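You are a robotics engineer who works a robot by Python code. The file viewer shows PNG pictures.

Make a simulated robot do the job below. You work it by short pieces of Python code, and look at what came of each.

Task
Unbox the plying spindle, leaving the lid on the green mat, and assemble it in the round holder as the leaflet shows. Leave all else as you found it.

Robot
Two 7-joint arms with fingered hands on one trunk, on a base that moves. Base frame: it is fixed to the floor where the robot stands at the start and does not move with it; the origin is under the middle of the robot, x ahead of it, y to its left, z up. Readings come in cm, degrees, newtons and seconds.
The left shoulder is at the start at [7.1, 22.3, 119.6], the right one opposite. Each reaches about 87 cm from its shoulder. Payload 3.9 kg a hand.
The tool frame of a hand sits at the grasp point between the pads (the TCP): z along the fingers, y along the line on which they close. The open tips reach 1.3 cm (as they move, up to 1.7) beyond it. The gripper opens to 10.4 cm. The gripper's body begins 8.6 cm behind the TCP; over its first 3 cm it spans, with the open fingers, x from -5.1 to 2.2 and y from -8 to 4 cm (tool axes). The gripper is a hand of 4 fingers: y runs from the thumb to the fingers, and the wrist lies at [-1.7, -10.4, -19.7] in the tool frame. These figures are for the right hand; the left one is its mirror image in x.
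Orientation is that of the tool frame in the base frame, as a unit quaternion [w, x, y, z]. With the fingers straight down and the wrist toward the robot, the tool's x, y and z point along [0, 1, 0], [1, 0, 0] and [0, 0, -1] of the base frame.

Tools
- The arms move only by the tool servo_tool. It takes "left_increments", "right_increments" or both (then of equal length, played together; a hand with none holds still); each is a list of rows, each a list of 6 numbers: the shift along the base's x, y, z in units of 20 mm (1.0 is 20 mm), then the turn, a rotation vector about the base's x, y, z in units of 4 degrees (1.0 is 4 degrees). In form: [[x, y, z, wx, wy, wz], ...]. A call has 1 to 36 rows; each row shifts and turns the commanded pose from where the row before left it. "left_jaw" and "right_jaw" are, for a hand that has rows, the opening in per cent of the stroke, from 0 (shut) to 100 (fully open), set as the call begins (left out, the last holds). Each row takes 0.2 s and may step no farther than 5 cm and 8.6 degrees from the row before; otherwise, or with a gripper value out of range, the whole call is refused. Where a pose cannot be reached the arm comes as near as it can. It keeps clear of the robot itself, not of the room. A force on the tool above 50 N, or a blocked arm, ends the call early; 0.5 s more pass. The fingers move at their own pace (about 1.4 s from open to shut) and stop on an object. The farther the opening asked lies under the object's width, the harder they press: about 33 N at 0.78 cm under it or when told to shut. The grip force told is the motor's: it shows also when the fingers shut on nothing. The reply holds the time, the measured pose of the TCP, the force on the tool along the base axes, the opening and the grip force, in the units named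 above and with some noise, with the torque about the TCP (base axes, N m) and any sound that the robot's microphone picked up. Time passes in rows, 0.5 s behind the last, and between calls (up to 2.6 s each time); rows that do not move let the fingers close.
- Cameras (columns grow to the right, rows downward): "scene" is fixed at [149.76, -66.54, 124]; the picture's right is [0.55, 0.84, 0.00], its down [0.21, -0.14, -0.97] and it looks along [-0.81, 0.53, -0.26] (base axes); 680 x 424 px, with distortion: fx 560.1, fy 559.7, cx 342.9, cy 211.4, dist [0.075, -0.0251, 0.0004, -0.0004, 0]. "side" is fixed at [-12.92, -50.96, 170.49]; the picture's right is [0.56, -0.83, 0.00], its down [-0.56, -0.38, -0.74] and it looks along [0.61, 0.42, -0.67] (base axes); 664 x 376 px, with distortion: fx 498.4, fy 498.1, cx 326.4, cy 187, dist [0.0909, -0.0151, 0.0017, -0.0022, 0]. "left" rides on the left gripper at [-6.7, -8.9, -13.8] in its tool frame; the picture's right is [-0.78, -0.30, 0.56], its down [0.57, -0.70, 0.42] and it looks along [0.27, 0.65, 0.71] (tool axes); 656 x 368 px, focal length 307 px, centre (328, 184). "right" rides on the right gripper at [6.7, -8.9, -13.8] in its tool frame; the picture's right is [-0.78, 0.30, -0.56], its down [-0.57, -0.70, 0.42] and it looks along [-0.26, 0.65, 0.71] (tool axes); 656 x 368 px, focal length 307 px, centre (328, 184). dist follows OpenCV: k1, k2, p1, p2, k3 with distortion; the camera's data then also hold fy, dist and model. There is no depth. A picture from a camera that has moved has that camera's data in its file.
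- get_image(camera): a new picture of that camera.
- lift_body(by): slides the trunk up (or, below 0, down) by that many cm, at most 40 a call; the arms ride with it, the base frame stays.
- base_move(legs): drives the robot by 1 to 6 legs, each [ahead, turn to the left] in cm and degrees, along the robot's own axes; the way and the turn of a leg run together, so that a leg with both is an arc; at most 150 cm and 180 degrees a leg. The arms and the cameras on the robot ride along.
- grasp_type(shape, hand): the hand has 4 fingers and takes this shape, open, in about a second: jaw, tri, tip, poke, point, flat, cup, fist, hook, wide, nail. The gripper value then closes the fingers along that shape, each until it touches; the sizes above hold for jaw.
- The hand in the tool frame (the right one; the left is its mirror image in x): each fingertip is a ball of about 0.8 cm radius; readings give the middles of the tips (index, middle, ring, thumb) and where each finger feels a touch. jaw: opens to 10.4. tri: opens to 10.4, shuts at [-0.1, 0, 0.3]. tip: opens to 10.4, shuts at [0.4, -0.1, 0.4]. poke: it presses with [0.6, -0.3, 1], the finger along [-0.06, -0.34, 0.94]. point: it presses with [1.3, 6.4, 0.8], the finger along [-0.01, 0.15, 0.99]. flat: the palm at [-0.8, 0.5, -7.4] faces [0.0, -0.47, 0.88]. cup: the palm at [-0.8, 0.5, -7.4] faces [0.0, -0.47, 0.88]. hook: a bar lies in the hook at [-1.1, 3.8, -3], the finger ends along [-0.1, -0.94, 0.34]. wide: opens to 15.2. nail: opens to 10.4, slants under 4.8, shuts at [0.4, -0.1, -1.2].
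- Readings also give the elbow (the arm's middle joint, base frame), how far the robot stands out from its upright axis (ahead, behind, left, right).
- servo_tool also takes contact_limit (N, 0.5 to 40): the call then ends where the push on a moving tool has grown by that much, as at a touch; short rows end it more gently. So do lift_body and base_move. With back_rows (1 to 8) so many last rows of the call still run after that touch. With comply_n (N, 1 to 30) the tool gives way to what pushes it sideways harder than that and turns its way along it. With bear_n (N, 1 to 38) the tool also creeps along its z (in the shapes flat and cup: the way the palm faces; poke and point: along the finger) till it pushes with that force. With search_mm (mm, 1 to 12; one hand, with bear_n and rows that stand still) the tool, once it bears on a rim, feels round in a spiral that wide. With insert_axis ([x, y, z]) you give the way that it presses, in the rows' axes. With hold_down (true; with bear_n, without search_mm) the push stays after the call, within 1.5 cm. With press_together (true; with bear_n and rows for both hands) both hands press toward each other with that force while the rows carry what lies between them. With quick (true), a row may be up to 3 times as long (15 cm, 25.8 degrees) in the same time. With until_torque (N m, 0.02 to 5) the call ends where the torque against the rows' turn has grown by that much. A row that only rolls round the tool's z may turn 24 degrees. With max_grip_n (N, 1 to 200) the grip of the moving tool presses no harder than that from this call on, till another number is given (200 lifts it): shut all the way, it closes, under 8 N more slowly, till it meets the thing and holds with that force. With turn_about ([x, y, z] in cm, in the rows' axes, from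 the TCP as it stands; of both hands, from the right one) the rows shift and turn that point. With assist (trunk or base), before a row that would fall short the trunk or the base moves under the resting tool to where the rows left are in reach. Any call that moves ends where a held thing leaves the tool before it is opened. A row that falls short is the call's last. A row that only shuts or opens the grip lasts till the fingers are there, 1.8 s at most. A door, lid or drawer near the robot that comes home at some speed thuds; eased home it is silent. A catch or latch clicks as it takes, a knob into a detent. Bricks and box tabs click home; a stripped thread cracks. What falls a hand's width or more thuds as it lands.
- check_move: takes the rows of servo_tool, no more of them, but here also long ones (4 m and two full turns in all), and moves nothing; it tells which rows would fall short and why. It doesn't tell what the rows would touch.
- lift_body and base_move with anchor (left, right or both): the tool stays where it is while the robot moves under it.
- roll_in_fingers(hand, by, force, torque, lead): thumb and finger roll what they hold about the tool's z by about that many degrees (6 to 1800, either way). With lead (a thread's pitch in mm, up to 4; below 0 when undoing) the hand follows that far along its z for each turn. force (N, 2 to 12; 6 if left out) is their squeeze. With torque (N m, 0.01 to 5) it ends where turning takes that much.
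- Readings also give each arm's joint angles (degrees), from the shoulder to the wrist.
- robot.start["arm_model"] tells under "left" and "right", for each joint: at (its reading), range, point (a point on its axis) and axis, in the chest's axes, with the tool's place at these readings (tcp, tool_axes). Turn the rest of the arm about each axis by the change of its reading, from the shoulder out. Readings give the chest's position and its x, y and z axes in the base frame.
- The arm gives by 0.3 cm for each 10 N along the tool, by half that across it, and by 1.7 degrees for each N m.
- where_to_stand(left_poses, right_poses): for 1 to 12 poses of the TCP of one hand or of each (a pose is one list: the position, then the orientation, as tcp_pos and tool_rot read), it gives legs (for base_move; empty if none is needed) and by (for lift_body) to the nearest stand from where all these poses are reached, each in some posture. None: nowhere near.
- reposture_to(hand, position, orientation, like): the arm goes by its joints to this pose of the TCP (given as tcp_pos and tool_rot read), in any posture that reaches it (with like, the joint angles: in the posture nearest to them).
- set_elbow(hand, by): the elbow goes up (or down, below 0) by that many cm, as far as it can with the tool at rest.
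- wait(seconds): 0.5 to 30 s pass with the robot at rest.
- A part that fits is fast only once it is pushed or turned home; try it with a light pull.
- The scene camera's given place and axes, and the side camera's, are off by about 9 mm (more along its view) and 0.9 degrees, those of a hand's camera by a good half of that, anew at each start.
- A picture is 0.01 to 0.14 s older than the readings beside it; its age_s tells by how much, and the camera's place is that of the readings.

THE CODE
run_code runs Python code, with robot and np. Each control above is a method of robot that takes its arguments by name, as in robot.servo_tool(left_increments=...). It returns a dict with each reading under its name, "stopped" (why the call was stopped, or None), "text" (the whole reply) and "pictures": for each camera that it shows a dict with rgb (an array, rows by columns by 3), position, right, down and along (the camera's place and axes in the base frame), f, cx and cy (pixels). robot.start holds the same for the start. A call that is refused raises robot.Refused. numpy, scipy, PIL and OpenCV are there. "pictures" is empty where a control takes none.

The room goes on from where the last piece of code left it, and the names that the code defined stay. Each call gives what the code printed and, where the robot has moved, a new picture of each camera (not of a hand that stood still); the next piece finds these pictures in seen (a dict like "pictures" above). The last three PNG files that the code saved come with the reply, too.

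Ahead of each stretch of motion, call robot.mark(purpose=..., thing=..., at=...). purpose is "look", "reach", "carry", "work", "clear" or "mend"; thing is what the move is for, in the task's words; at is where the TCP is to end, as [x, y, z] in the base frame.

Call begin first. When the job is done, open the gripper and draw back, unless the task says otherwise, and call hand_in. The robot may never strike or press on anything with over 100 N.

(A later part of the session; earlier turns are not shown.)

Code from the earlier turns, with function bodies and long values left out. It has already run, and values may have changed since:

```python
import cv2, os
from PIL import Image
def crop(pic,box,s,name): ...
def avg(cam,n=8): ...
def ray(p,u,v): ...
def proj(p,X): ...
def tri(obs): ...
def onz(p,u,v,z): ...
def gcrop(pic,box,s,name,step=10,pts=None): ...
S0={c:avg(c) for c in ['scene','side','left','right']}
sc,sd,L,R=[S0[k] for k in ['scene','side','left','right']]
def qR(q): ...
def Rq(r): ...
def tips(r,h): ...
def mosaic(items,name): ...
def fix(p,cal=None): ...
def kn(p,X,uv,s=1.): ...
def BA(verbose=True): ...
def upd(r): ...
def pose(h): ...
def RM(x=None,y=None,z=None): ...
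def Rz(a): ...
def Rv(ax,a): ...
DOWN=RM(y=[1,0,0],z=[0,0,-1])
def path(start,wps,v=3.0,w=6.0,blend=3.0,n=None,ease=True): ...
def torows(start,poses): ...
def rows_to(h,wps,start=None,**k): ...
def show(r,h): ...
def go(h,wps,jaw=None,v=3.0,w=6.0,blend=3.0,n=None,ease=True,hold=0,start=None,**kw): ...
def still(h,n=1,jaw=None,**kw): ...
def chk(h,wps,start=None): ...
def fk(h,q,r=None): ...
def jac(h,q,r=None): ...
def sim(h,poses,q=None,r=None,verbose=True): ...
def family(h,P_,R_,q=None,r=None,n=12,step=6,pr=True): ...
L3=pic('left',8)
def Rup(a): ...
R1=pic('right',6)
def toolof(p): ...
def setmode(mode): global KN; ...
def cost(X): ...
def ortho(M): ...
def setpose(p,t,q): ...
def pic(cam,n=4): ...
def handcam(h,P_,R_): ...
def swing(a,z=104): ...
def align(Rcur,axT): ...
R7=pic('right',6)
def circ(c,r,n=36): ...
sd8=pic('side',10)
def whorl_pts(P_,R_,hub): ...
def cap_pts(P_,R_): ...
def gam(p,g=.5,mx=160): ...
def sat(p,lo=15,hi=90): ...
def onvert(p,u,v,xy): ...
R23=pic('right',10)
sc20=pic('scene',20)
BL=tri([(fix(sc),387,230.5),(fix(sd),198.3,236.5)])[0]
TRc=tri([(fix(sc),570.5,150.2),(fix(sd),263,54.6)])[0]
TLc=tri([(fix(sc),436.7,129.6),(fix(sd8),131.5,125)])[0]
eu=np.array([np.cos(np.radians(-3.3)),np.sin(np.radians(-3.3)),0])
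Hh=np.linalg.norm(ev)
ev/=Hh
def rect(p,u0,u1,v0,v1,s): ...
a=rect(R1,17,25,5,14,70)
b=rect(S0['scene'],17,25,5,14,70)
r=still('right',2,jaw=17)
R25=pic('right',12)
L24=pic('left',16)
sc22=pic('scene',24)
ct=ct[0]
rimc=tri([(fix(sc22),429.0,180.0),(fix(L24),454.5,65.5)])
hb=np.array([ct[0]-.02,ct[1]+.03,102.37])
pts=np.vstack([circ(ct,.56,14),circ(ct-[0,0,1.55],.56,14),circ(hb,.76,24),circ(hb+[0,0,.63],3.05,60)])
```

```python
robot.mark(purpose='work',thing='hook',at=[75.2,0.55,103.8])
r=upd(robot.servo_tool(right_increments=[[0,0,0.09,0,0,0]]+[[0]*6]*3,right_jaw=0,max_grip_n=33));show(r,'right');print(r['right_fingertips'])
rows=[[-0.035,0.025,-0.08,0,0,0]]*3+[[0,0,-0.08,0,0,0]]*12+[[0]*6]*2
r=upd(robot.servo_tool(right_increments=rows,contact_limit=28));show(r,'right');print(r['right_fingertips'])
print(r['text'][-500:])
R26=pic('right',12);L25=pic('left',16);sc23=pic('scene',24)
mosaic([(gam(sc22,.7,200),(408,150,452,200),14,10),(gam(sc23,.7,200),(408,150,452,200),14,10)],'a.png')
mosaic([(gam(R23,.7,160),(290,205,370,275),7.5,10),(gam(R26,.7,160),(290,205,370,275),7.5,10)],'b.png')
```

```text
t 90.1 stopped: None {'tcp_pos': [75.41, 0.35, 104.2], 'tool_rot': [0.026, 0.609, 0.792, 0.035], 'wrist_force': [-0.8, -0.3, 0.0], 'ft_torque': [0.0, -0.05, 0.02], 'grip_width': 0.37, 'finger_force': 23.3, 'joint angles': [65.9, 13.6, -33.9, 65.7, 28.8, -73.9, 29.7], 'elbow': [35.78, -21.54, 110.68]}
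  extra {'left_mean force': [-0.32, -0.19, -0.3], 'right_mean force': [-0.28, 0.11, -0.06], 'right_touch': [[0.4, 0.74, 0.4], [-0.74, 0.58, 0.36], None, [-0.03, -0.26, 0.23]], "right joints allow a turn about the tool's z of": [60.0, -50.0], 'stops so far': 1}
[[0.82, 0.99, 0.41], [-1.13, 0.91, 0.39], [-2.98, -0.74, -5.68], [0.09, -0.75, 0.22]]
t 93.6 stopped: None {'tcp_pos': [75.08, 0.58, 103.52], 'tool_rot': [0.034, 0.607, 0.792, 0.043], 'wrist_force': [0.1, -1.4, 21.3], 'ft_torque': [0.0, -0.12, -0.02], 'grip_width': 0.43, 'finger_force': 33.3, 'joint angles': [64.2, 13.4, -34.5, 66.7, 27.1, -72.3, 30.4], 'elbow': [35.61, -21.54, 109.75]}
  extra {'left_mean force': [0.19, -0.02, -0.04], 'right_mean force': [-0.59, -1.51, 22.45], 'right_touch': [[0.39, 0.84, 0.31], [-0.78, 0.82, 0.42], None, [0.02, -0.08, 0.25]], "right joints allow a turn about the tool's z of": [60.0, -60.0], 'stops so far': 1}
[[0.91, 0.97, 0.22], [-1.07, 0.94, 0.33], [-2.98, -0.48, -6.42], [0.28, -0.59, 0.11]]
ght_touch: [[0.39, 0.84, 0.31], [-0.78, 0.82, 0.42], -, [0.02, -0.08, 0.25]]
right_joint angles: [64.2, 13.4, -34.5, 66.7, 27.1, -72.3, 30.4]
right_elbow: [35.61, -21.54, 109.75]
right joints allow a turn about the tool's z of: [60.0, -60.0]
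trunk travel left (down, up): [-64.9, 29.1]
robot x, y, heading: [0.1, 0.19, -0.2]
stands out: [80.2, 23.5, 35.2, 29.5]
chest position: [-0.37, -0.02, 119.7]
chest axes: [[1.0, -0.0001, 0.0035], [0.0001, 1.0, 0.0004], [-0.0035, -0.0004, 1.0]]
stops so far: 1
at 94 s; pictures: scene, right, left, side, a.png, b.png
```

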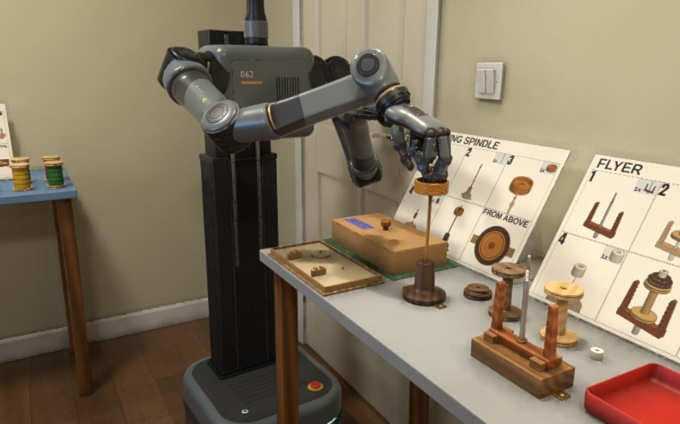

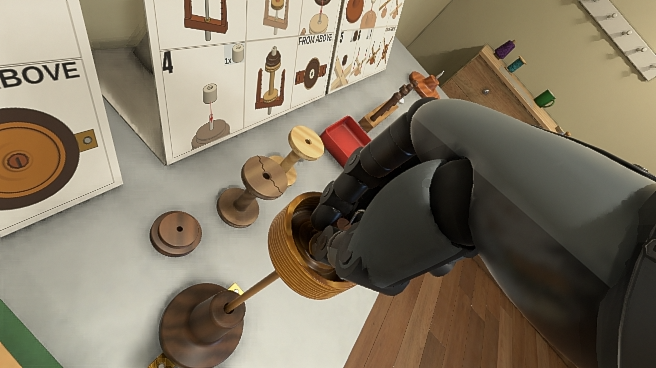

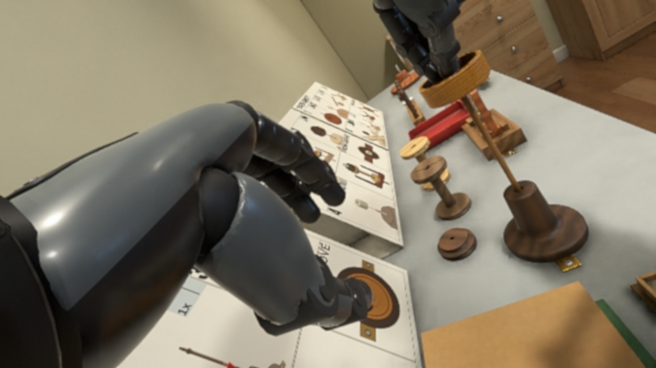

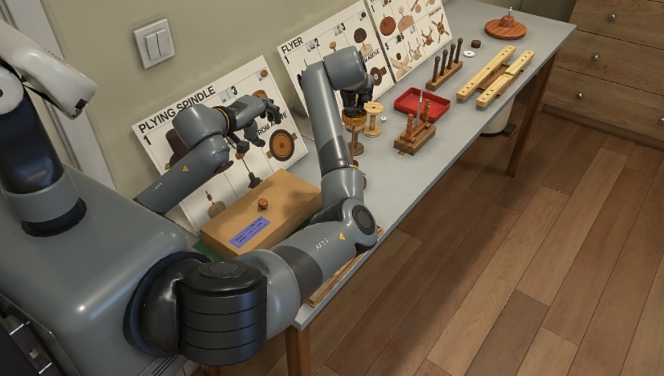

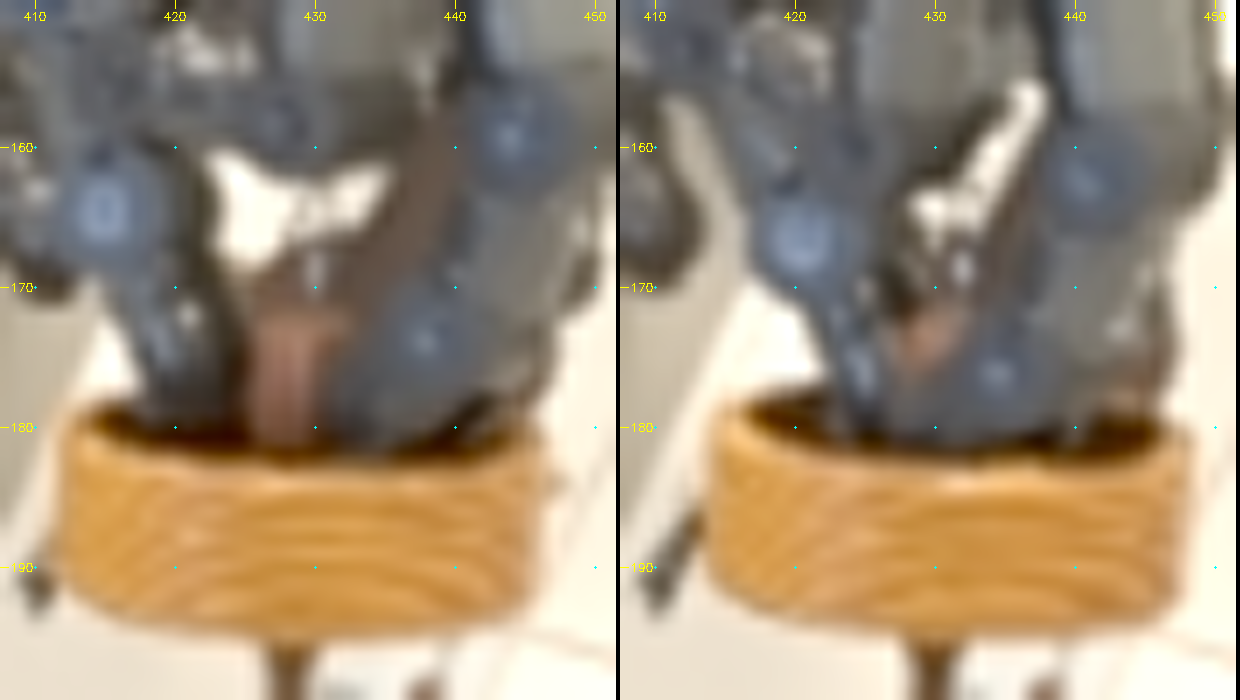

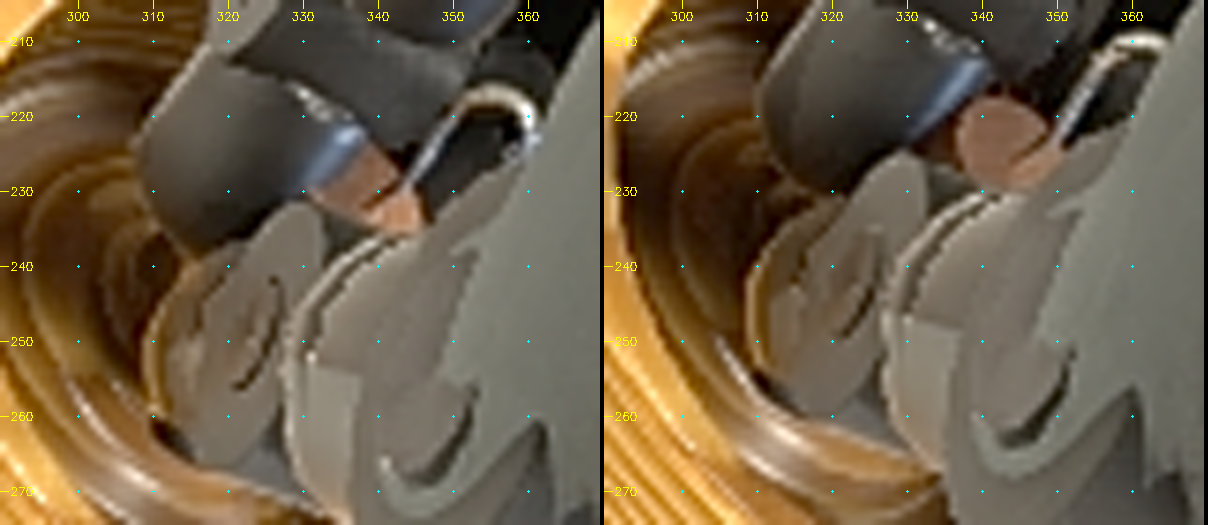

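```python
robot.mark(purpose='mend',thing='hook',at=[75.3,0.0,106.3])
r=upd(robot.servo_tool(right_increments=[[0,0,0.28,0,0,0]]*3));show(r,'right')
P_,R_=pose('right')
Rt0=Rz(8)*DOWN
rows=[[0]*6]*2+rows_to('right',[(P_+[0,0,1.2],R_),((75.35,0.1,106.6),Rt0)],v=1.2,w=3,blend=.6)
r=upd(robot.servo_tool(right_increments=rows,right_jaw=22));show(r,'right')
r=upd(robot.grasp_type(shape='tip',hand='right'));show(r,'right');print(r['right_fingertips'])
R27=pic('right',16);L26=pic('left',16);sc24=pic('scene',24)
mosaic([(gam(R27,.7,200),(255,200,355,300),9,10)],'a.png')
mosaic([(gam(L26,.7,200),(415,25,495,105),11,10)],'b.png')
mosaic([(gam(sc24,.7,200),(408,155,452,200),18,10)],'c.png')
```

```text
t 94.6 stopped: None {'tcp_pos': [75.17, 0.58, 103.79], 'tool_rot': [0.026, 0.608, 0.793, 0.036], 'wrist_force': [0.0, 0.4, 2.4], 'ft_torque': [-0.03, -0.02, -0.01], 'grip_width': 0.4, 'finger_force': 32.9, 'joint angles': [65.1, 13.4, -34.0, 66.2, 28.1, -73.6, 30.0], 'elbow': [35.93, -21.51, 110.14]}
  extra {'right_touch': [[0.35, 0.89, 0.28], [-0.77, 0.79, 0.4], None, [-0.04, -0.1, 0.23]], "right joints allow a turn about the tool's z of": [60.0, -50.0], 'stops so far': 1}
t 97.5 stopped: None {'tcp_pos': [75.42, 0.03, 106.32], 'tool_rot': [-0.001, 0.658, 0.753, -0.001], 'wrist_force': [-0.2, 0.0, 0.0], 'ft_torque': [-0.01, 0.01, -0.01], 'grip_width': 2.35, 'finger_force': 0.1, 'joint angles': [72.3, 11.3, -33.1, 58.2, 29.2, -80.4, 34.3], 'elbow': [37.02, -19.13, 113.69]}
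  extra {"right joints allow a turn about the tool's z of": [40.0, -50.0], 'stops so far': 1}
t 98.4 stopped: None {'tcp_pos': [75.4, 0.04, 106.32], 'tool_rot': [-0.001, 0.658, 0.753, -0.001], 'wrist_force': [-0.5, -0.2, -0.1], 'ft_torque': [0.03, 0.02, 0.02], 'grip_width': 9.76, 'finger_force': 0.1, 'joint angles': [72.3, 11.3, -33.1, 58.2, 29.1, -80.4, 34.3], 'elbow': [37.02, -19.13, 113.69]}
  extra {'stops so far': 1}
[[1.27, 5.64, 0.31], [-1.05, -0.24, -4.3], [-3.04, -0.71, -5.41], [0.01, -5.99, 0.1]]
at 101 s; pictures: scene, right, left, side, a.png, b.png, c.png
```

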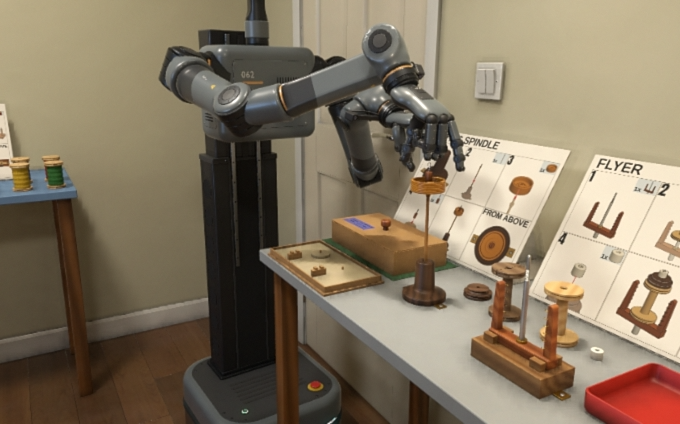

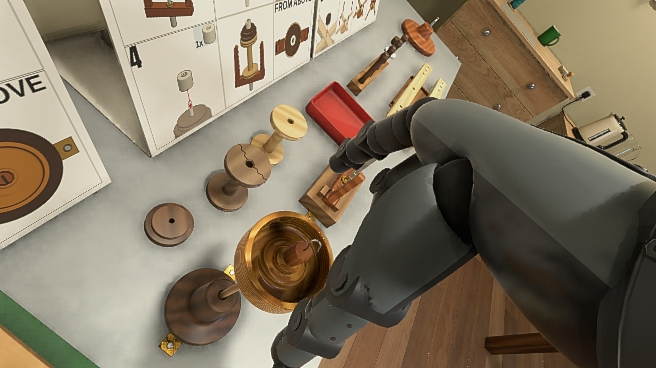

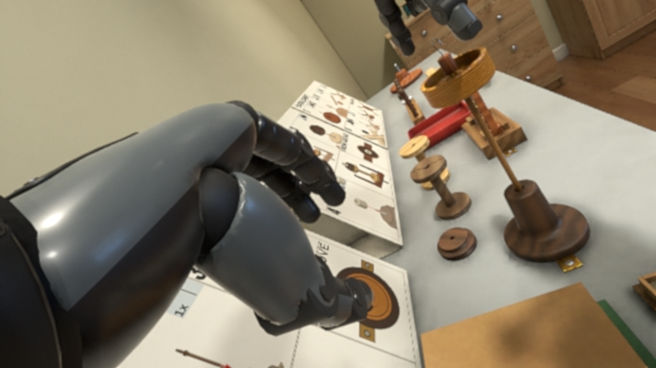

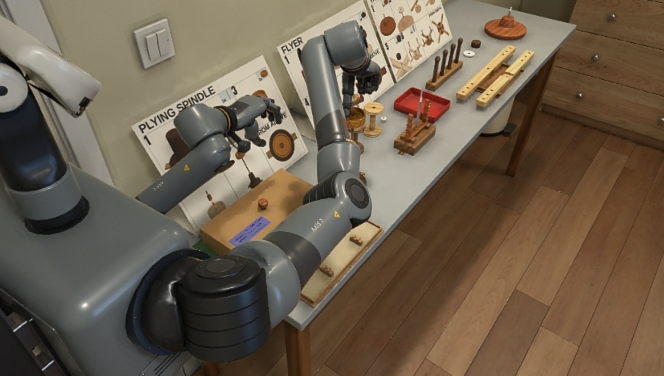

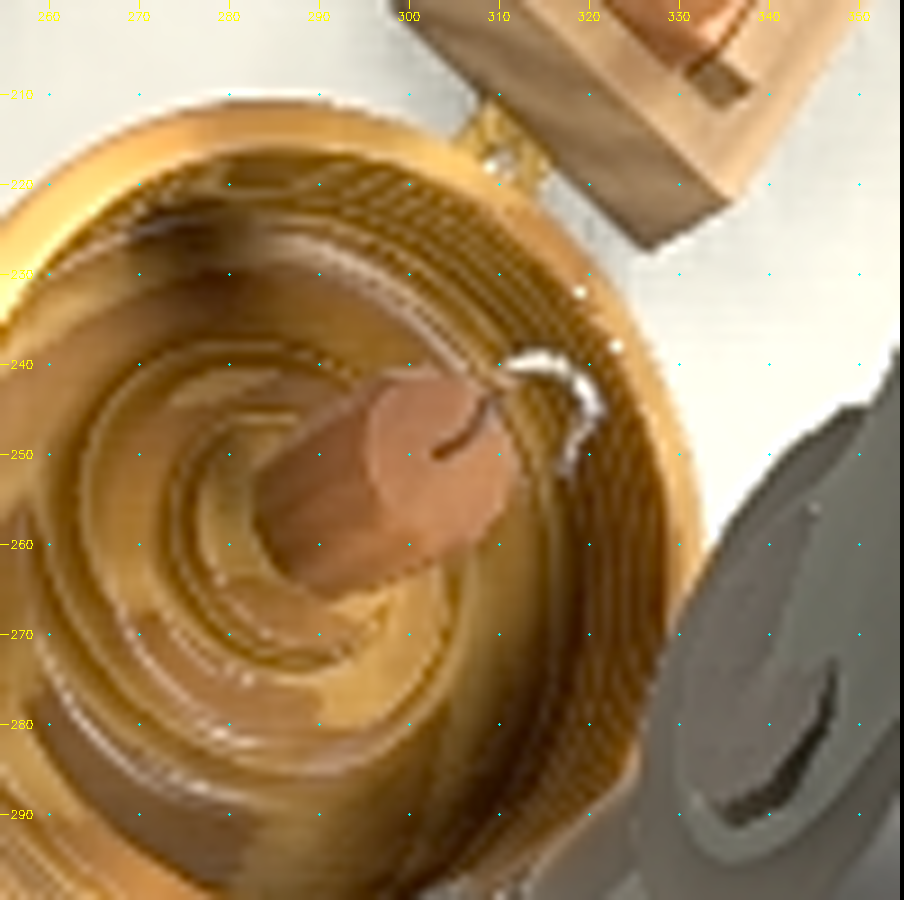

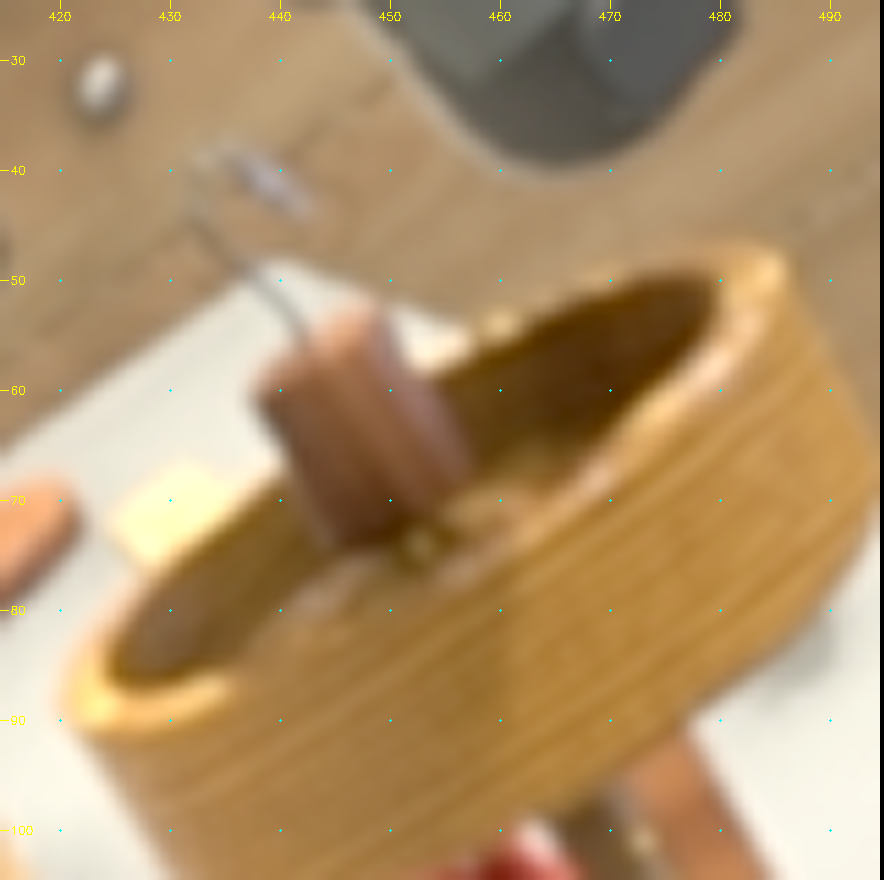

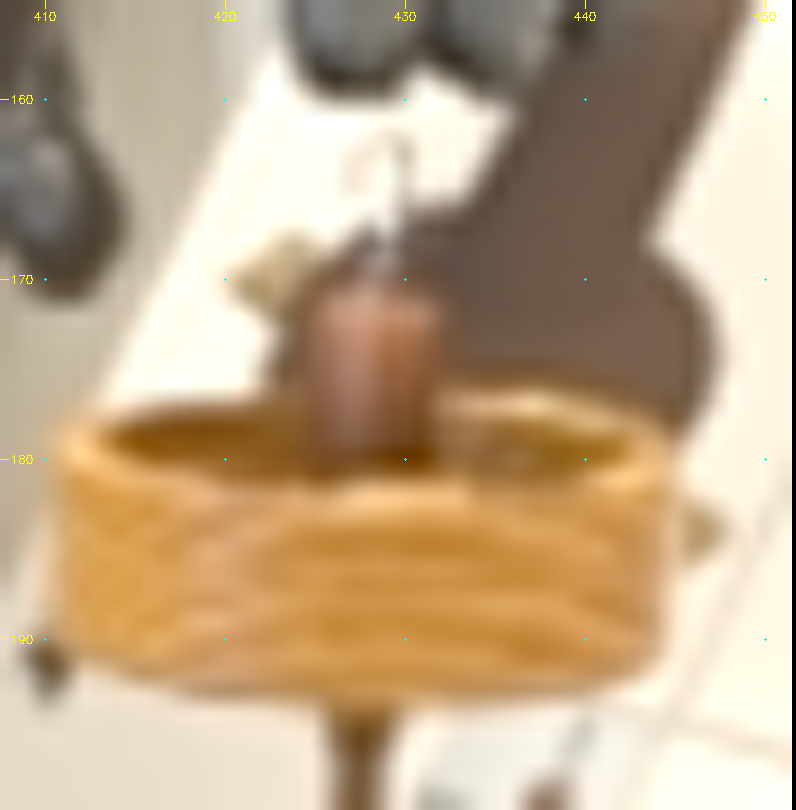

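```python
ct=tri([(fix(R27),302.8,250.3),(fix(sc24),428.5,171.7),(fix(L26),443,56.3)]);print('cap top',ct);ct=ct[0]
print('wire end',tri([(fix(R27),317.3,251.7),(fix(L26),442.5,43.5)]),'apex',tri([(fix(sc24),428.7,162.3),(fix(L26),434.5,38)]))
hb=tri([(fix(R27),287,258.8),(fix(L26),454,75.7)]);print('hub',hb)
hb=hb[0]
pts=np.vstack([circ(ct,.56,14),circ(ct-[0,0,1.55],.56,14),circ(hb,.76,24),circ(hb+[0,0,.63],3.05,60)])
mosaic([(gam(R27,.7,200),(255,200,345,290),7,10,proj(fix(R27),pts)),(gam(L26,.7,200),(415,30,495,100),8,10,proj(fix(L26),pts))],'a.png')
mosaic([(R27,(160,60,215,140),8,10),(R27,(215,0,300,110),6,10)],'b.png')
```

```text
cap top (array([ 74.84,   0.59, 104.38]), [0.05, 0.05, 0.04])
wire end (array([ 74.7 ,   0.11, 105.43]), [0.01, 0.01]) apex (array([ 75.09,   0.38, 106.16]), [0.02, 0.02])
hub (array([ 74.8 ,   0.58, 102.32]), [0.0, 0.0])
at 101 s; pictures: a.png, b.png
```

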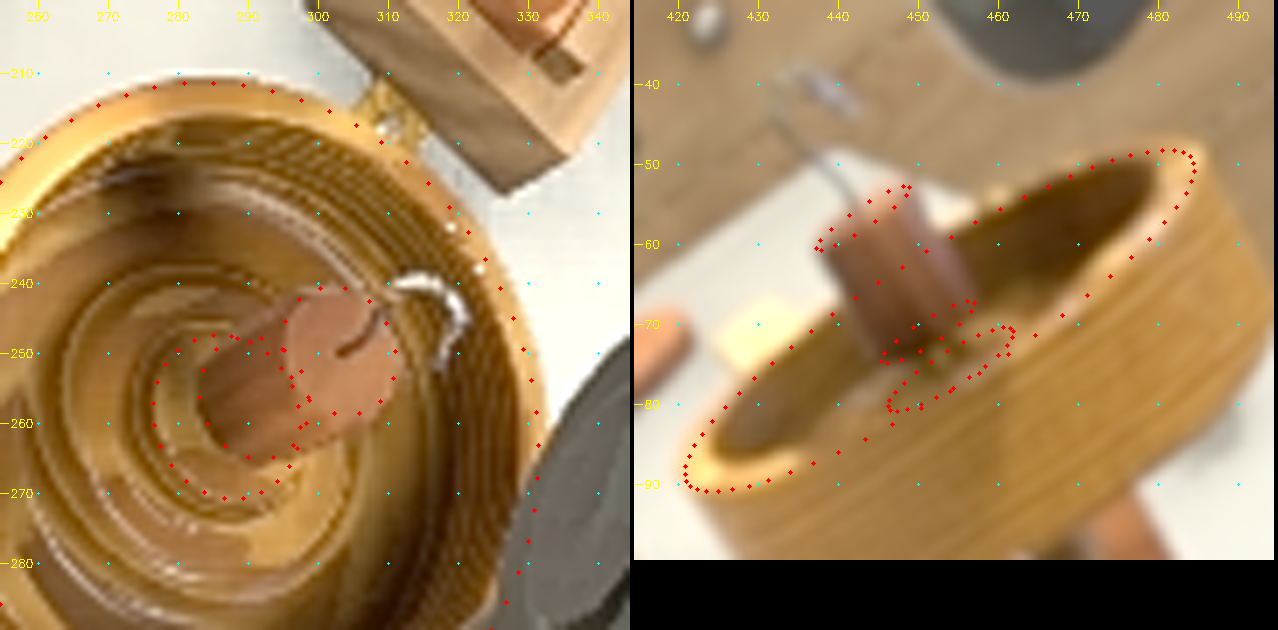

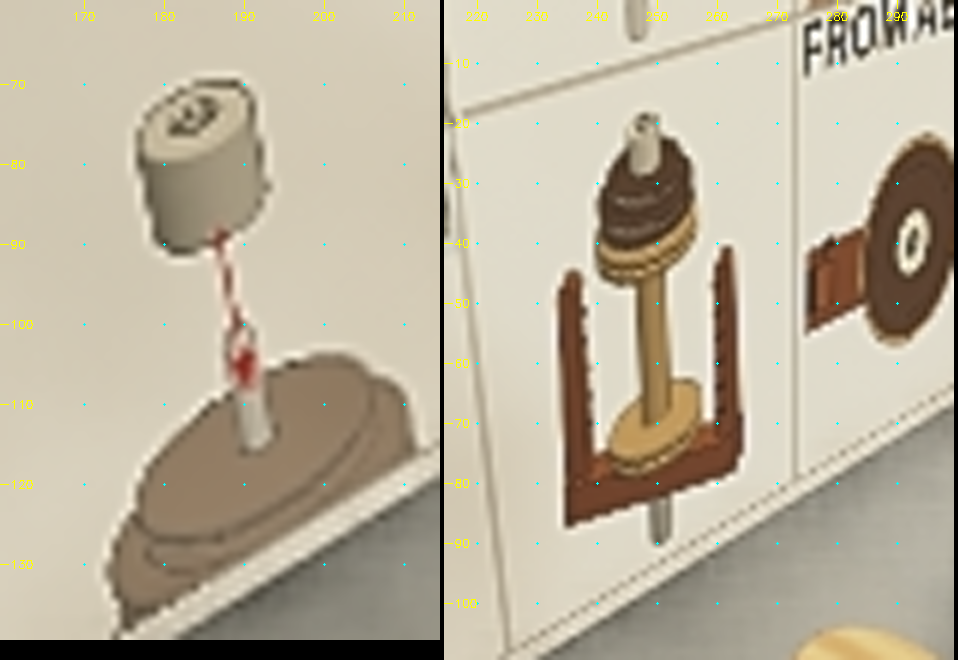

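```python
Rp=Rz(-6)*DOWN
Pp=np.array([ct[0],ct[1],105.8])-Rp.apply([0.35,-0.05,0])
robot.mark(purpose='work',thing='hook',at=(Pp-[0,0,0.8]).round(2).tolist())
r=go('right',[(Pp,Rp)],n=4,hold=3,jaw=8,max_grip_n=33);print(r['right_fingertips'])
R28=pic('right',12);L27=pic('left',12);sc25=pic('scene',20)
tp=tips(r,'right');print(tp[[0,3]],tp[[0,3]].mean(0))
mosaic([(gam(R28,.7,200),(270,195,370,295),6,10),(gam(sc25,.7,200),(408,150,452,200),12,10)],'a.png')
mosaic([(gam(L27,.7,200),(405,15,495,105),9,10)],'b.png')
```

```text
t 103.1 stopped: None {'tcp_pos': [74.86, 0.22, 105.77], 'tool_rot': [0.0, 0.741, 0.671, 0.002], 'wrist_force': [0.3, 0.8, 0.4], 'ft_torque': [0.0, -0.01, 0.04], 'grip_width': 1.18, 'finger_force': 1.8, 'joint angles': [73.4, 11.3, -39.0, 58.3, 26.0, -84.3, 50.5], 'elbow': [36.98, -19.11, 114.01]}
  extra {'left_mean force': [-0.13, -0.15, -0.13], 'right_mean force': [0.1, 0.09, 0.25], 'right_touch': [[0.12, -0.18, 0.16], None, None, [0.08, -0.27, 0.16]], "right joints allow a turn about the tool's z of": [40.0, -70.0], 'stops so far': 1}
[[0.64, 0.14, 0.16], [-1.09, -0.38, -4.76], [-3.01, -0.73, -5.54], [0.13, -1.12, 0.12]]
[[ 75.063   0.843 105.612]
 [ 73.759   0.46  105.647]] [ 74.411   0.652 105.63 ]
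at 103 s; pictures: scene, right, side, a.png, b.png
```

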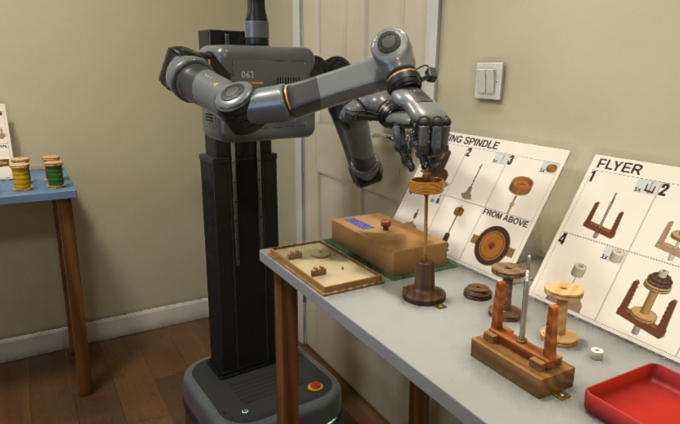

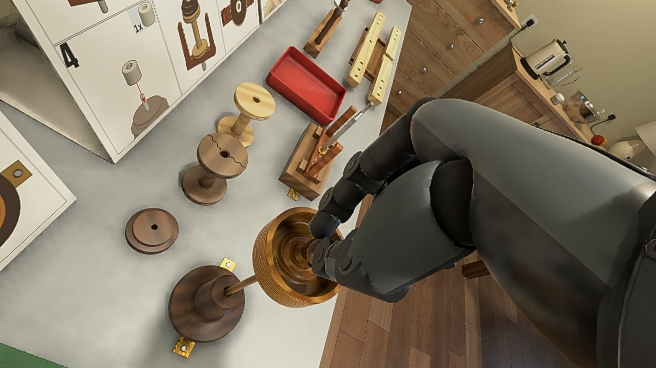

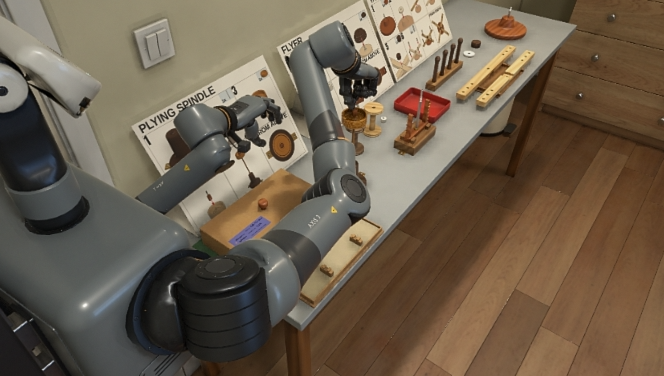

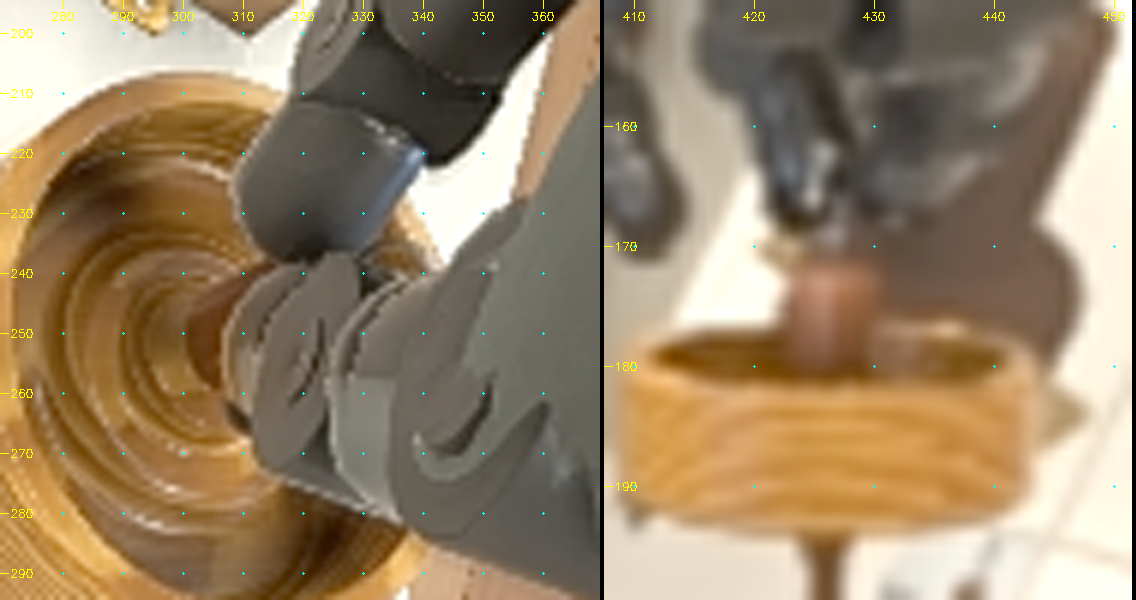

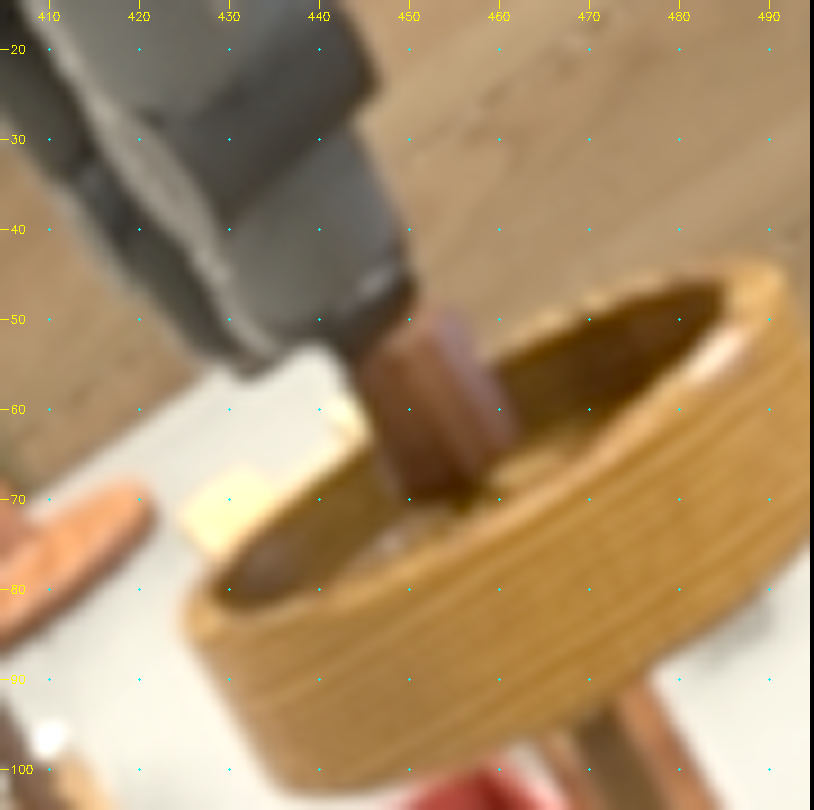

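```python
print('cap top',tri([(fix(sc25),426.4,171.6),(fix(L27),448.6,52.5)]))
dv=np.array([0.2,-0.35,0])
r=upd(robot.servo_tool(right_increments=[list(dv/4)+[0,0,0]]*2+[[0]*6],right_jaw=13));show(r,'right');print(r['right_fingertips'])
R29=pic('right',12);L28=pic('left',12);sc26=pic('scene',20)
tp=tips(r,'right');print(tp[[0,3]],tp[[0,3]].mean(0))
mosaic([(gam(R29,.7,200),(270,195,370,295),6,10,proj(fix(R29),tp[[0,3]])),(gam(sc26,.7,200),(408,150,452,200),12,10,proj(fix(sc26),tp[[0,3]]))],'a.png')
mosaic([(gam(L28,.7,200),(405,15,495,105),9,10,proj(fix(L28),tp[[0,3]]))],'b.png')
```

```text
cap top (array([ 74.92,   0.04, 104.41]), [0.05, 0.05])
t 104.0 stopped: None {'tcp_pos': [74.96, -0.11, 105.87], 'tool_rot': [-0.001, 0.741, 0.672, 0.001], 'wrist_force': [-0.4, -0.1, -0.2], 'ft_torque': [0.01, 0.0, -0.03], 'grip_width': 1.22, 'finger_force': 0.1, 'joint angles': [73.3, 11.6, -38.8, 58.2, 26.1, -84.1, 50.1], 'elbow': [37.08, -19.15, 113.86]}
  extra {"right joints allow a turn about the tool's z of": [40.0, -70.0], 'stops so far': 1}
[[0.8, 1.36, 0.42], [-1.07, -0.37, -4.6], [-2.98, -0.73, -5.34], [0.01, -1.57, 0.34]]
[[ 76.392   0.555 105.452]
 [ 73.398   0.054 105.53 ]] [ 74.895   0.304 105.491]
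at 104 s; pictures: scene, right, side, a.png, b.png
```

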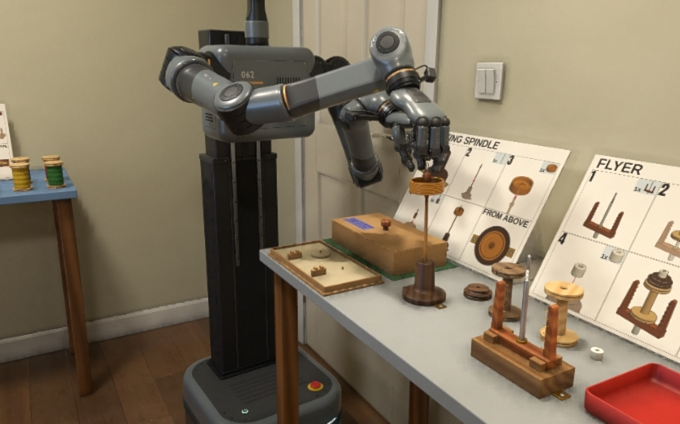

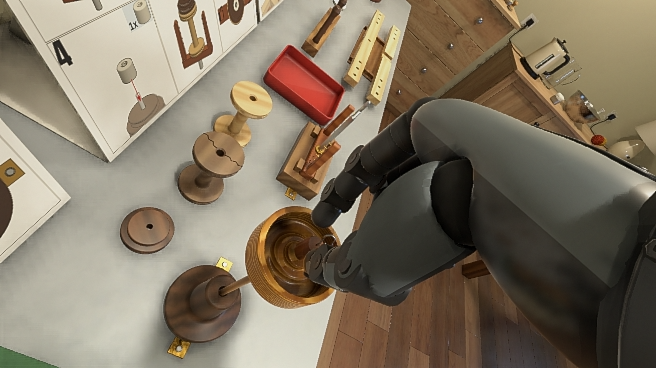

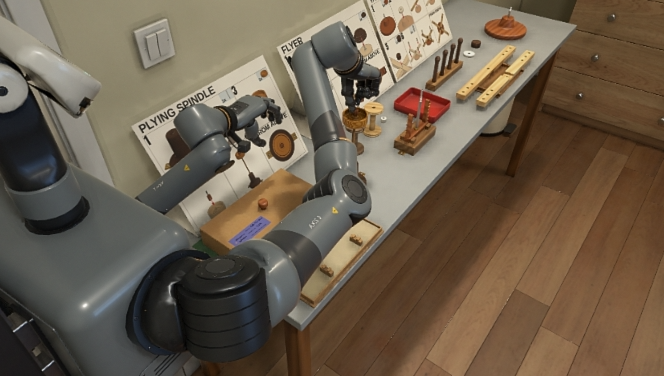

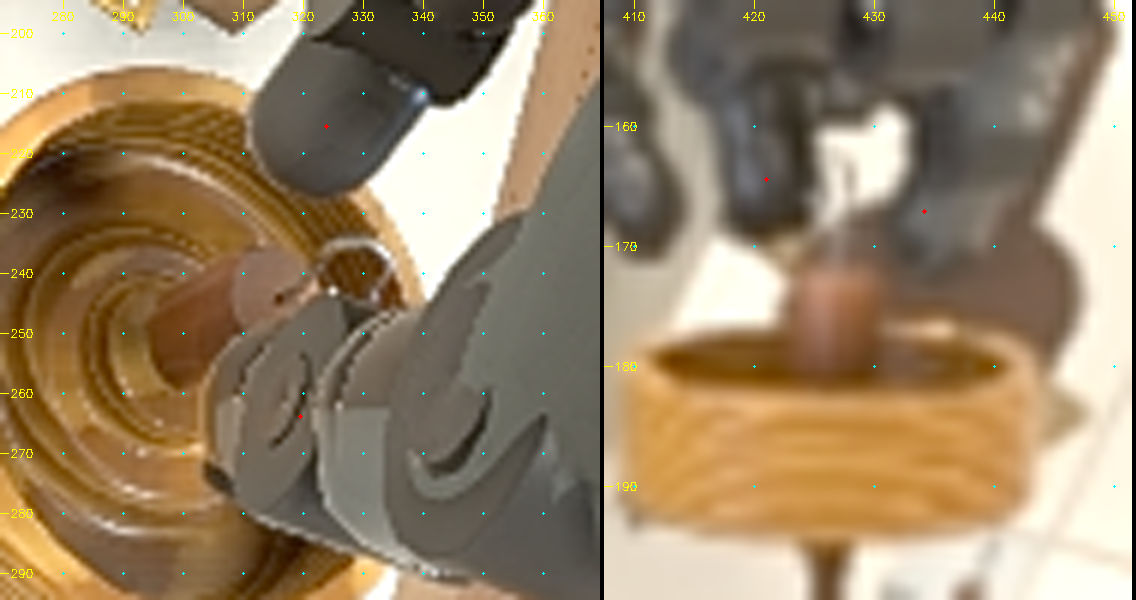

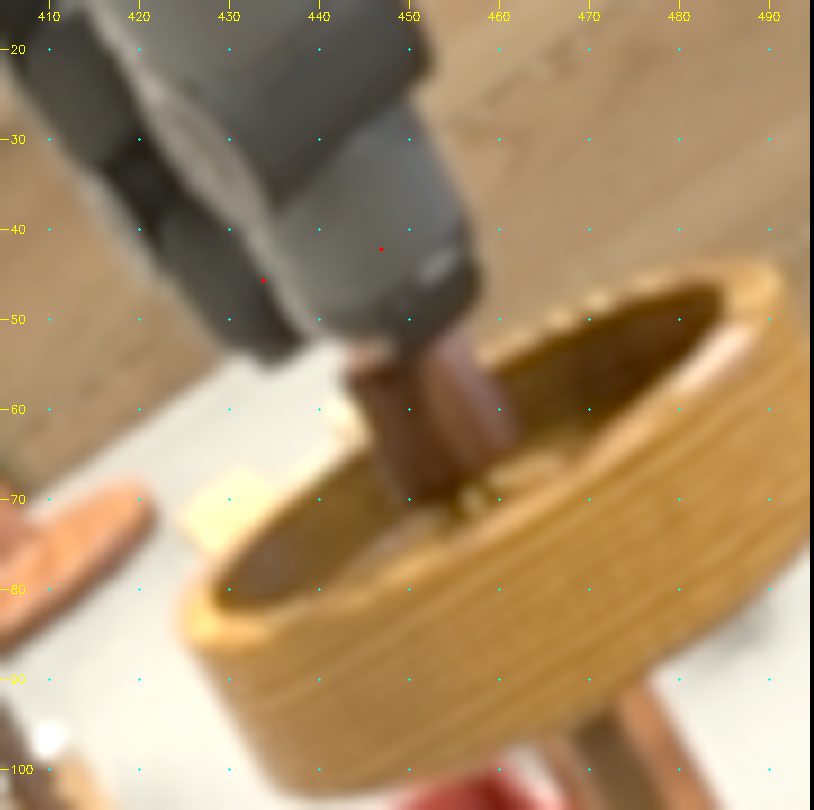

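```python
dv=np.array([0.08,-0.22,-0.38])
r=upd(robot.servo_tool(right_increments=[list(dv/4)+[0,0,0]]*2));
r=still('right',4,jaw=0,max_grip_n=6);print(r['right_fingertips'])
R30=pic('right',12);L29=pic('left',12);sc27=pic('scene',20)
tp=tips(r,'right');print(tp[[0,3]],tp[[0,3]].mean(0))
mosaic([(gam(R30,.7,200),(270,195,370,295),6,10,proj(fix(R30),tp[[0,3]])),(gam(sc27,.7,200),(408,150,452,200),12,10,proj(fix(sc27),tp[[0,3]]))],'a.png')
mosaic([(gam(L29,.7,200),(405,15,495,105),9,10,proj(fix(L29),tp[[0,3]]))],'b.png')
```

```text
t 106.2 stopped: None {'tcp_pos': [75.04, -0.28, 105.5], 'tool_rot': [0.0, 0.741, 0.671, 0.001], 'wrist_force': [0.5, 0.2, 1.6], 'ft_torque': [0.03, -0.05, -0.01], 'grip_width': 0.0, 'finger_force': 5.7, 'joint angles': [72.8, 11.7, -38.9, 58.4, 25.9, -83.8, 50.1], 'elbow': [36.91, -19.37, 113.66]}
  extra {'left_mean force': [0.06, 0.2, -0.16], 'right_mean force': [0.19, 0.21, 0.93], 'right_touch': [[0.39, 0.15, 0.87], None, None, [0.09, -0.28, 0.37]], "right joints allow a turn about the tool's z of": [40.0, -70.0], 'stops so far': 1}
[[0.69, 0.37, 0.4], [-1.06, -0.26, -5.28], [-2.94, -0.69, -6.08], [-0.12, -0.81, 0.33]]
[[ 75.477   0.371 105.102]
 [ 74.223  -0.319 105.169]] [ 74.85    0.026 105.135]
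at 106 s; pictures: scene, right, side, a.png, b.png
```

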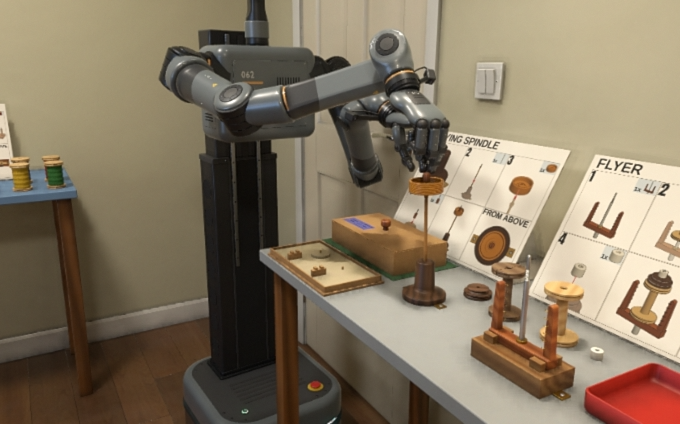

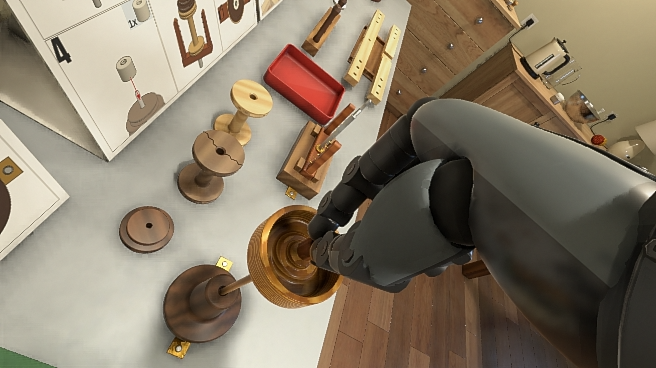

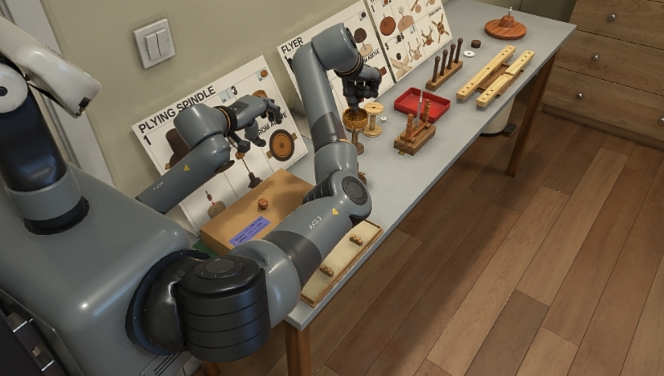

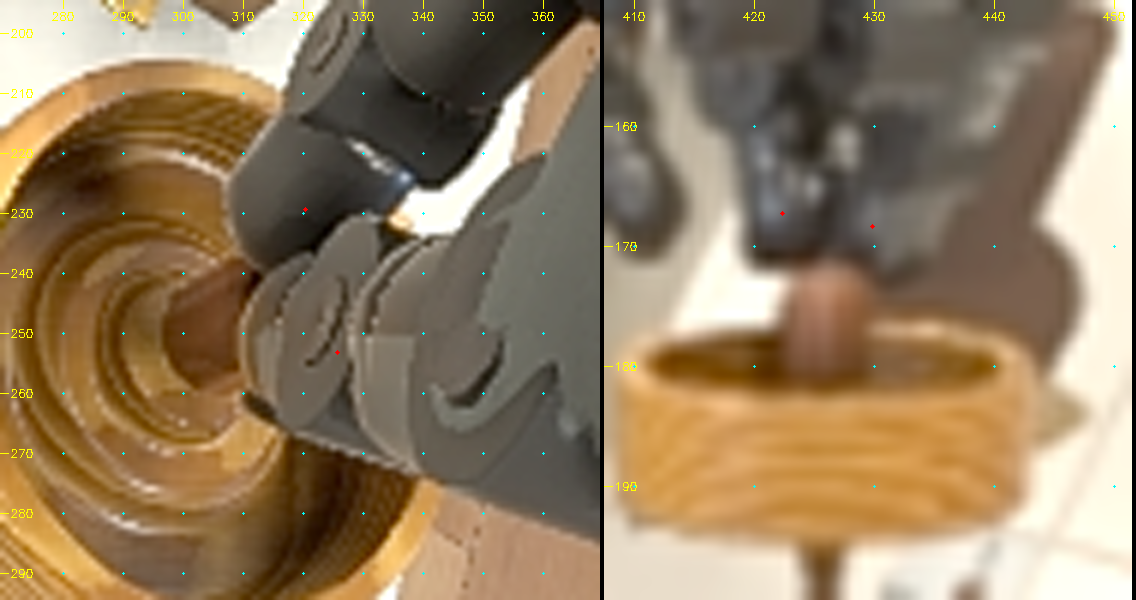

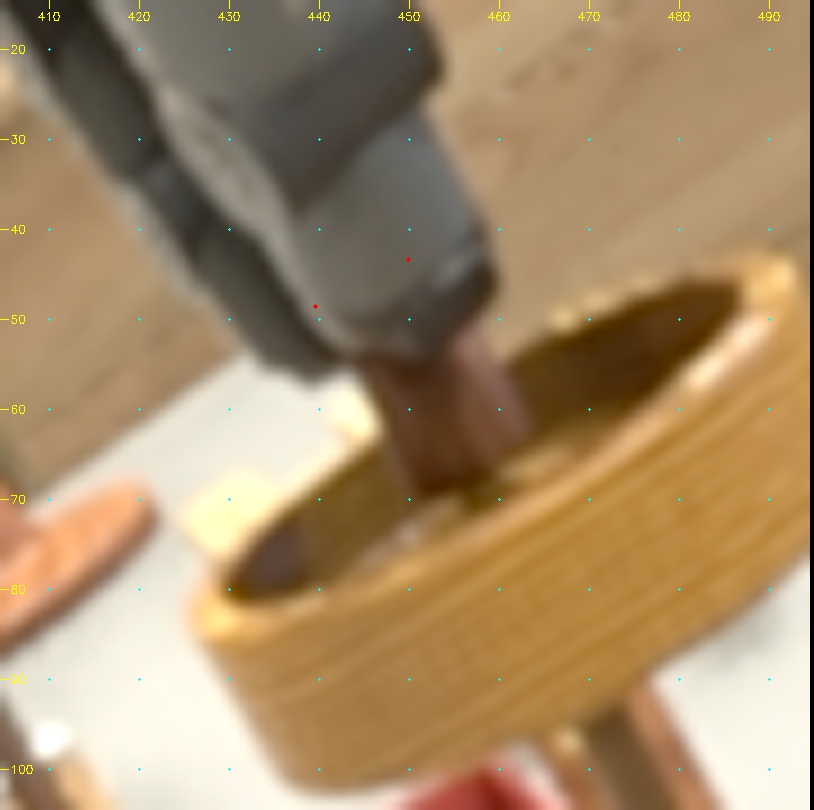

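```python
rows=[[0.06,0.075,-0.02,0,0,0]]*3+[[0.006,0,-0.085,0,0,0]]*18+[[0]*6]*2
r=upd(robot.servo_tool(right_increments=rows,right_jaw=0,max_grip_n=12,contact_limit=35));show(r,'right');print(r['right_fingertips'])
R31=pic('right',12);L30=pic('left',12);sc28=pic('scene',20)
tp=tips(r,'right');print(tp[[0,3]],tp[[0,3]].mean(0))
mosaic([(gam(R31,.7,200),(270,195,370,295),6,10,proj(fix(R31),tp[[0,3]])),(gam(sc28,.7,200),(408,150,452,200),12,10,proj(fix(sc28),tp[[0,3]]))],'a.png')
mosaic([(gam(L30,.7,200),(405,15,495,105),9,10,proj(fix(L30),tp[[0,3]]))],'b.png')
```

```text
t 110.9 stopped: stopped in row 21 (right hand): the force on the tool changed by as much as was asked; the commanded pose now lies on the row's line, as far along as the tool got {'tcp_pos': [75.82, 0.51, 105.42], 'tool_rot': [0.01, 0.74, 0.672, 0.014], 'wrist_force': [1.4, 0.5, 6.0], 'ft_torque': [0.01, -0.05, -0.04], 'grip_width': 0.0, 'finger_force': 11.9, 'joint angles': [73.5, 10.5, -39.3, 55.7, 24.8, -80.9, 50.4], 'elbow': [36.75, -18.63, 113.93]}
  extra {'right_touch': [[0.32, 0.5, 1.06], None, None, [-0.09, -0.2, 0.49]], "right joints allow a turn about the tool's z of": [30.0, -60.0], 'stops so far': 1, 'stopped in row 21 (right hand)': "the force on the tool changed by as much as was asked; the commanded pose now lies on the row's line, as far along as the tool got"}
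[[0.69, 0.37, 0.4], [-1.05, -0.23, -5.71], [-3.0, -0.57, -6.39], [-0.3, -0.6, 0.17]]
[[ 76.268   1.163 105.038]
 [ 75.2     0.27  105.228]] [ 75.734   0.716 105.133]
at 111 s; pictures: scene, right, side, a.png, b.png
```

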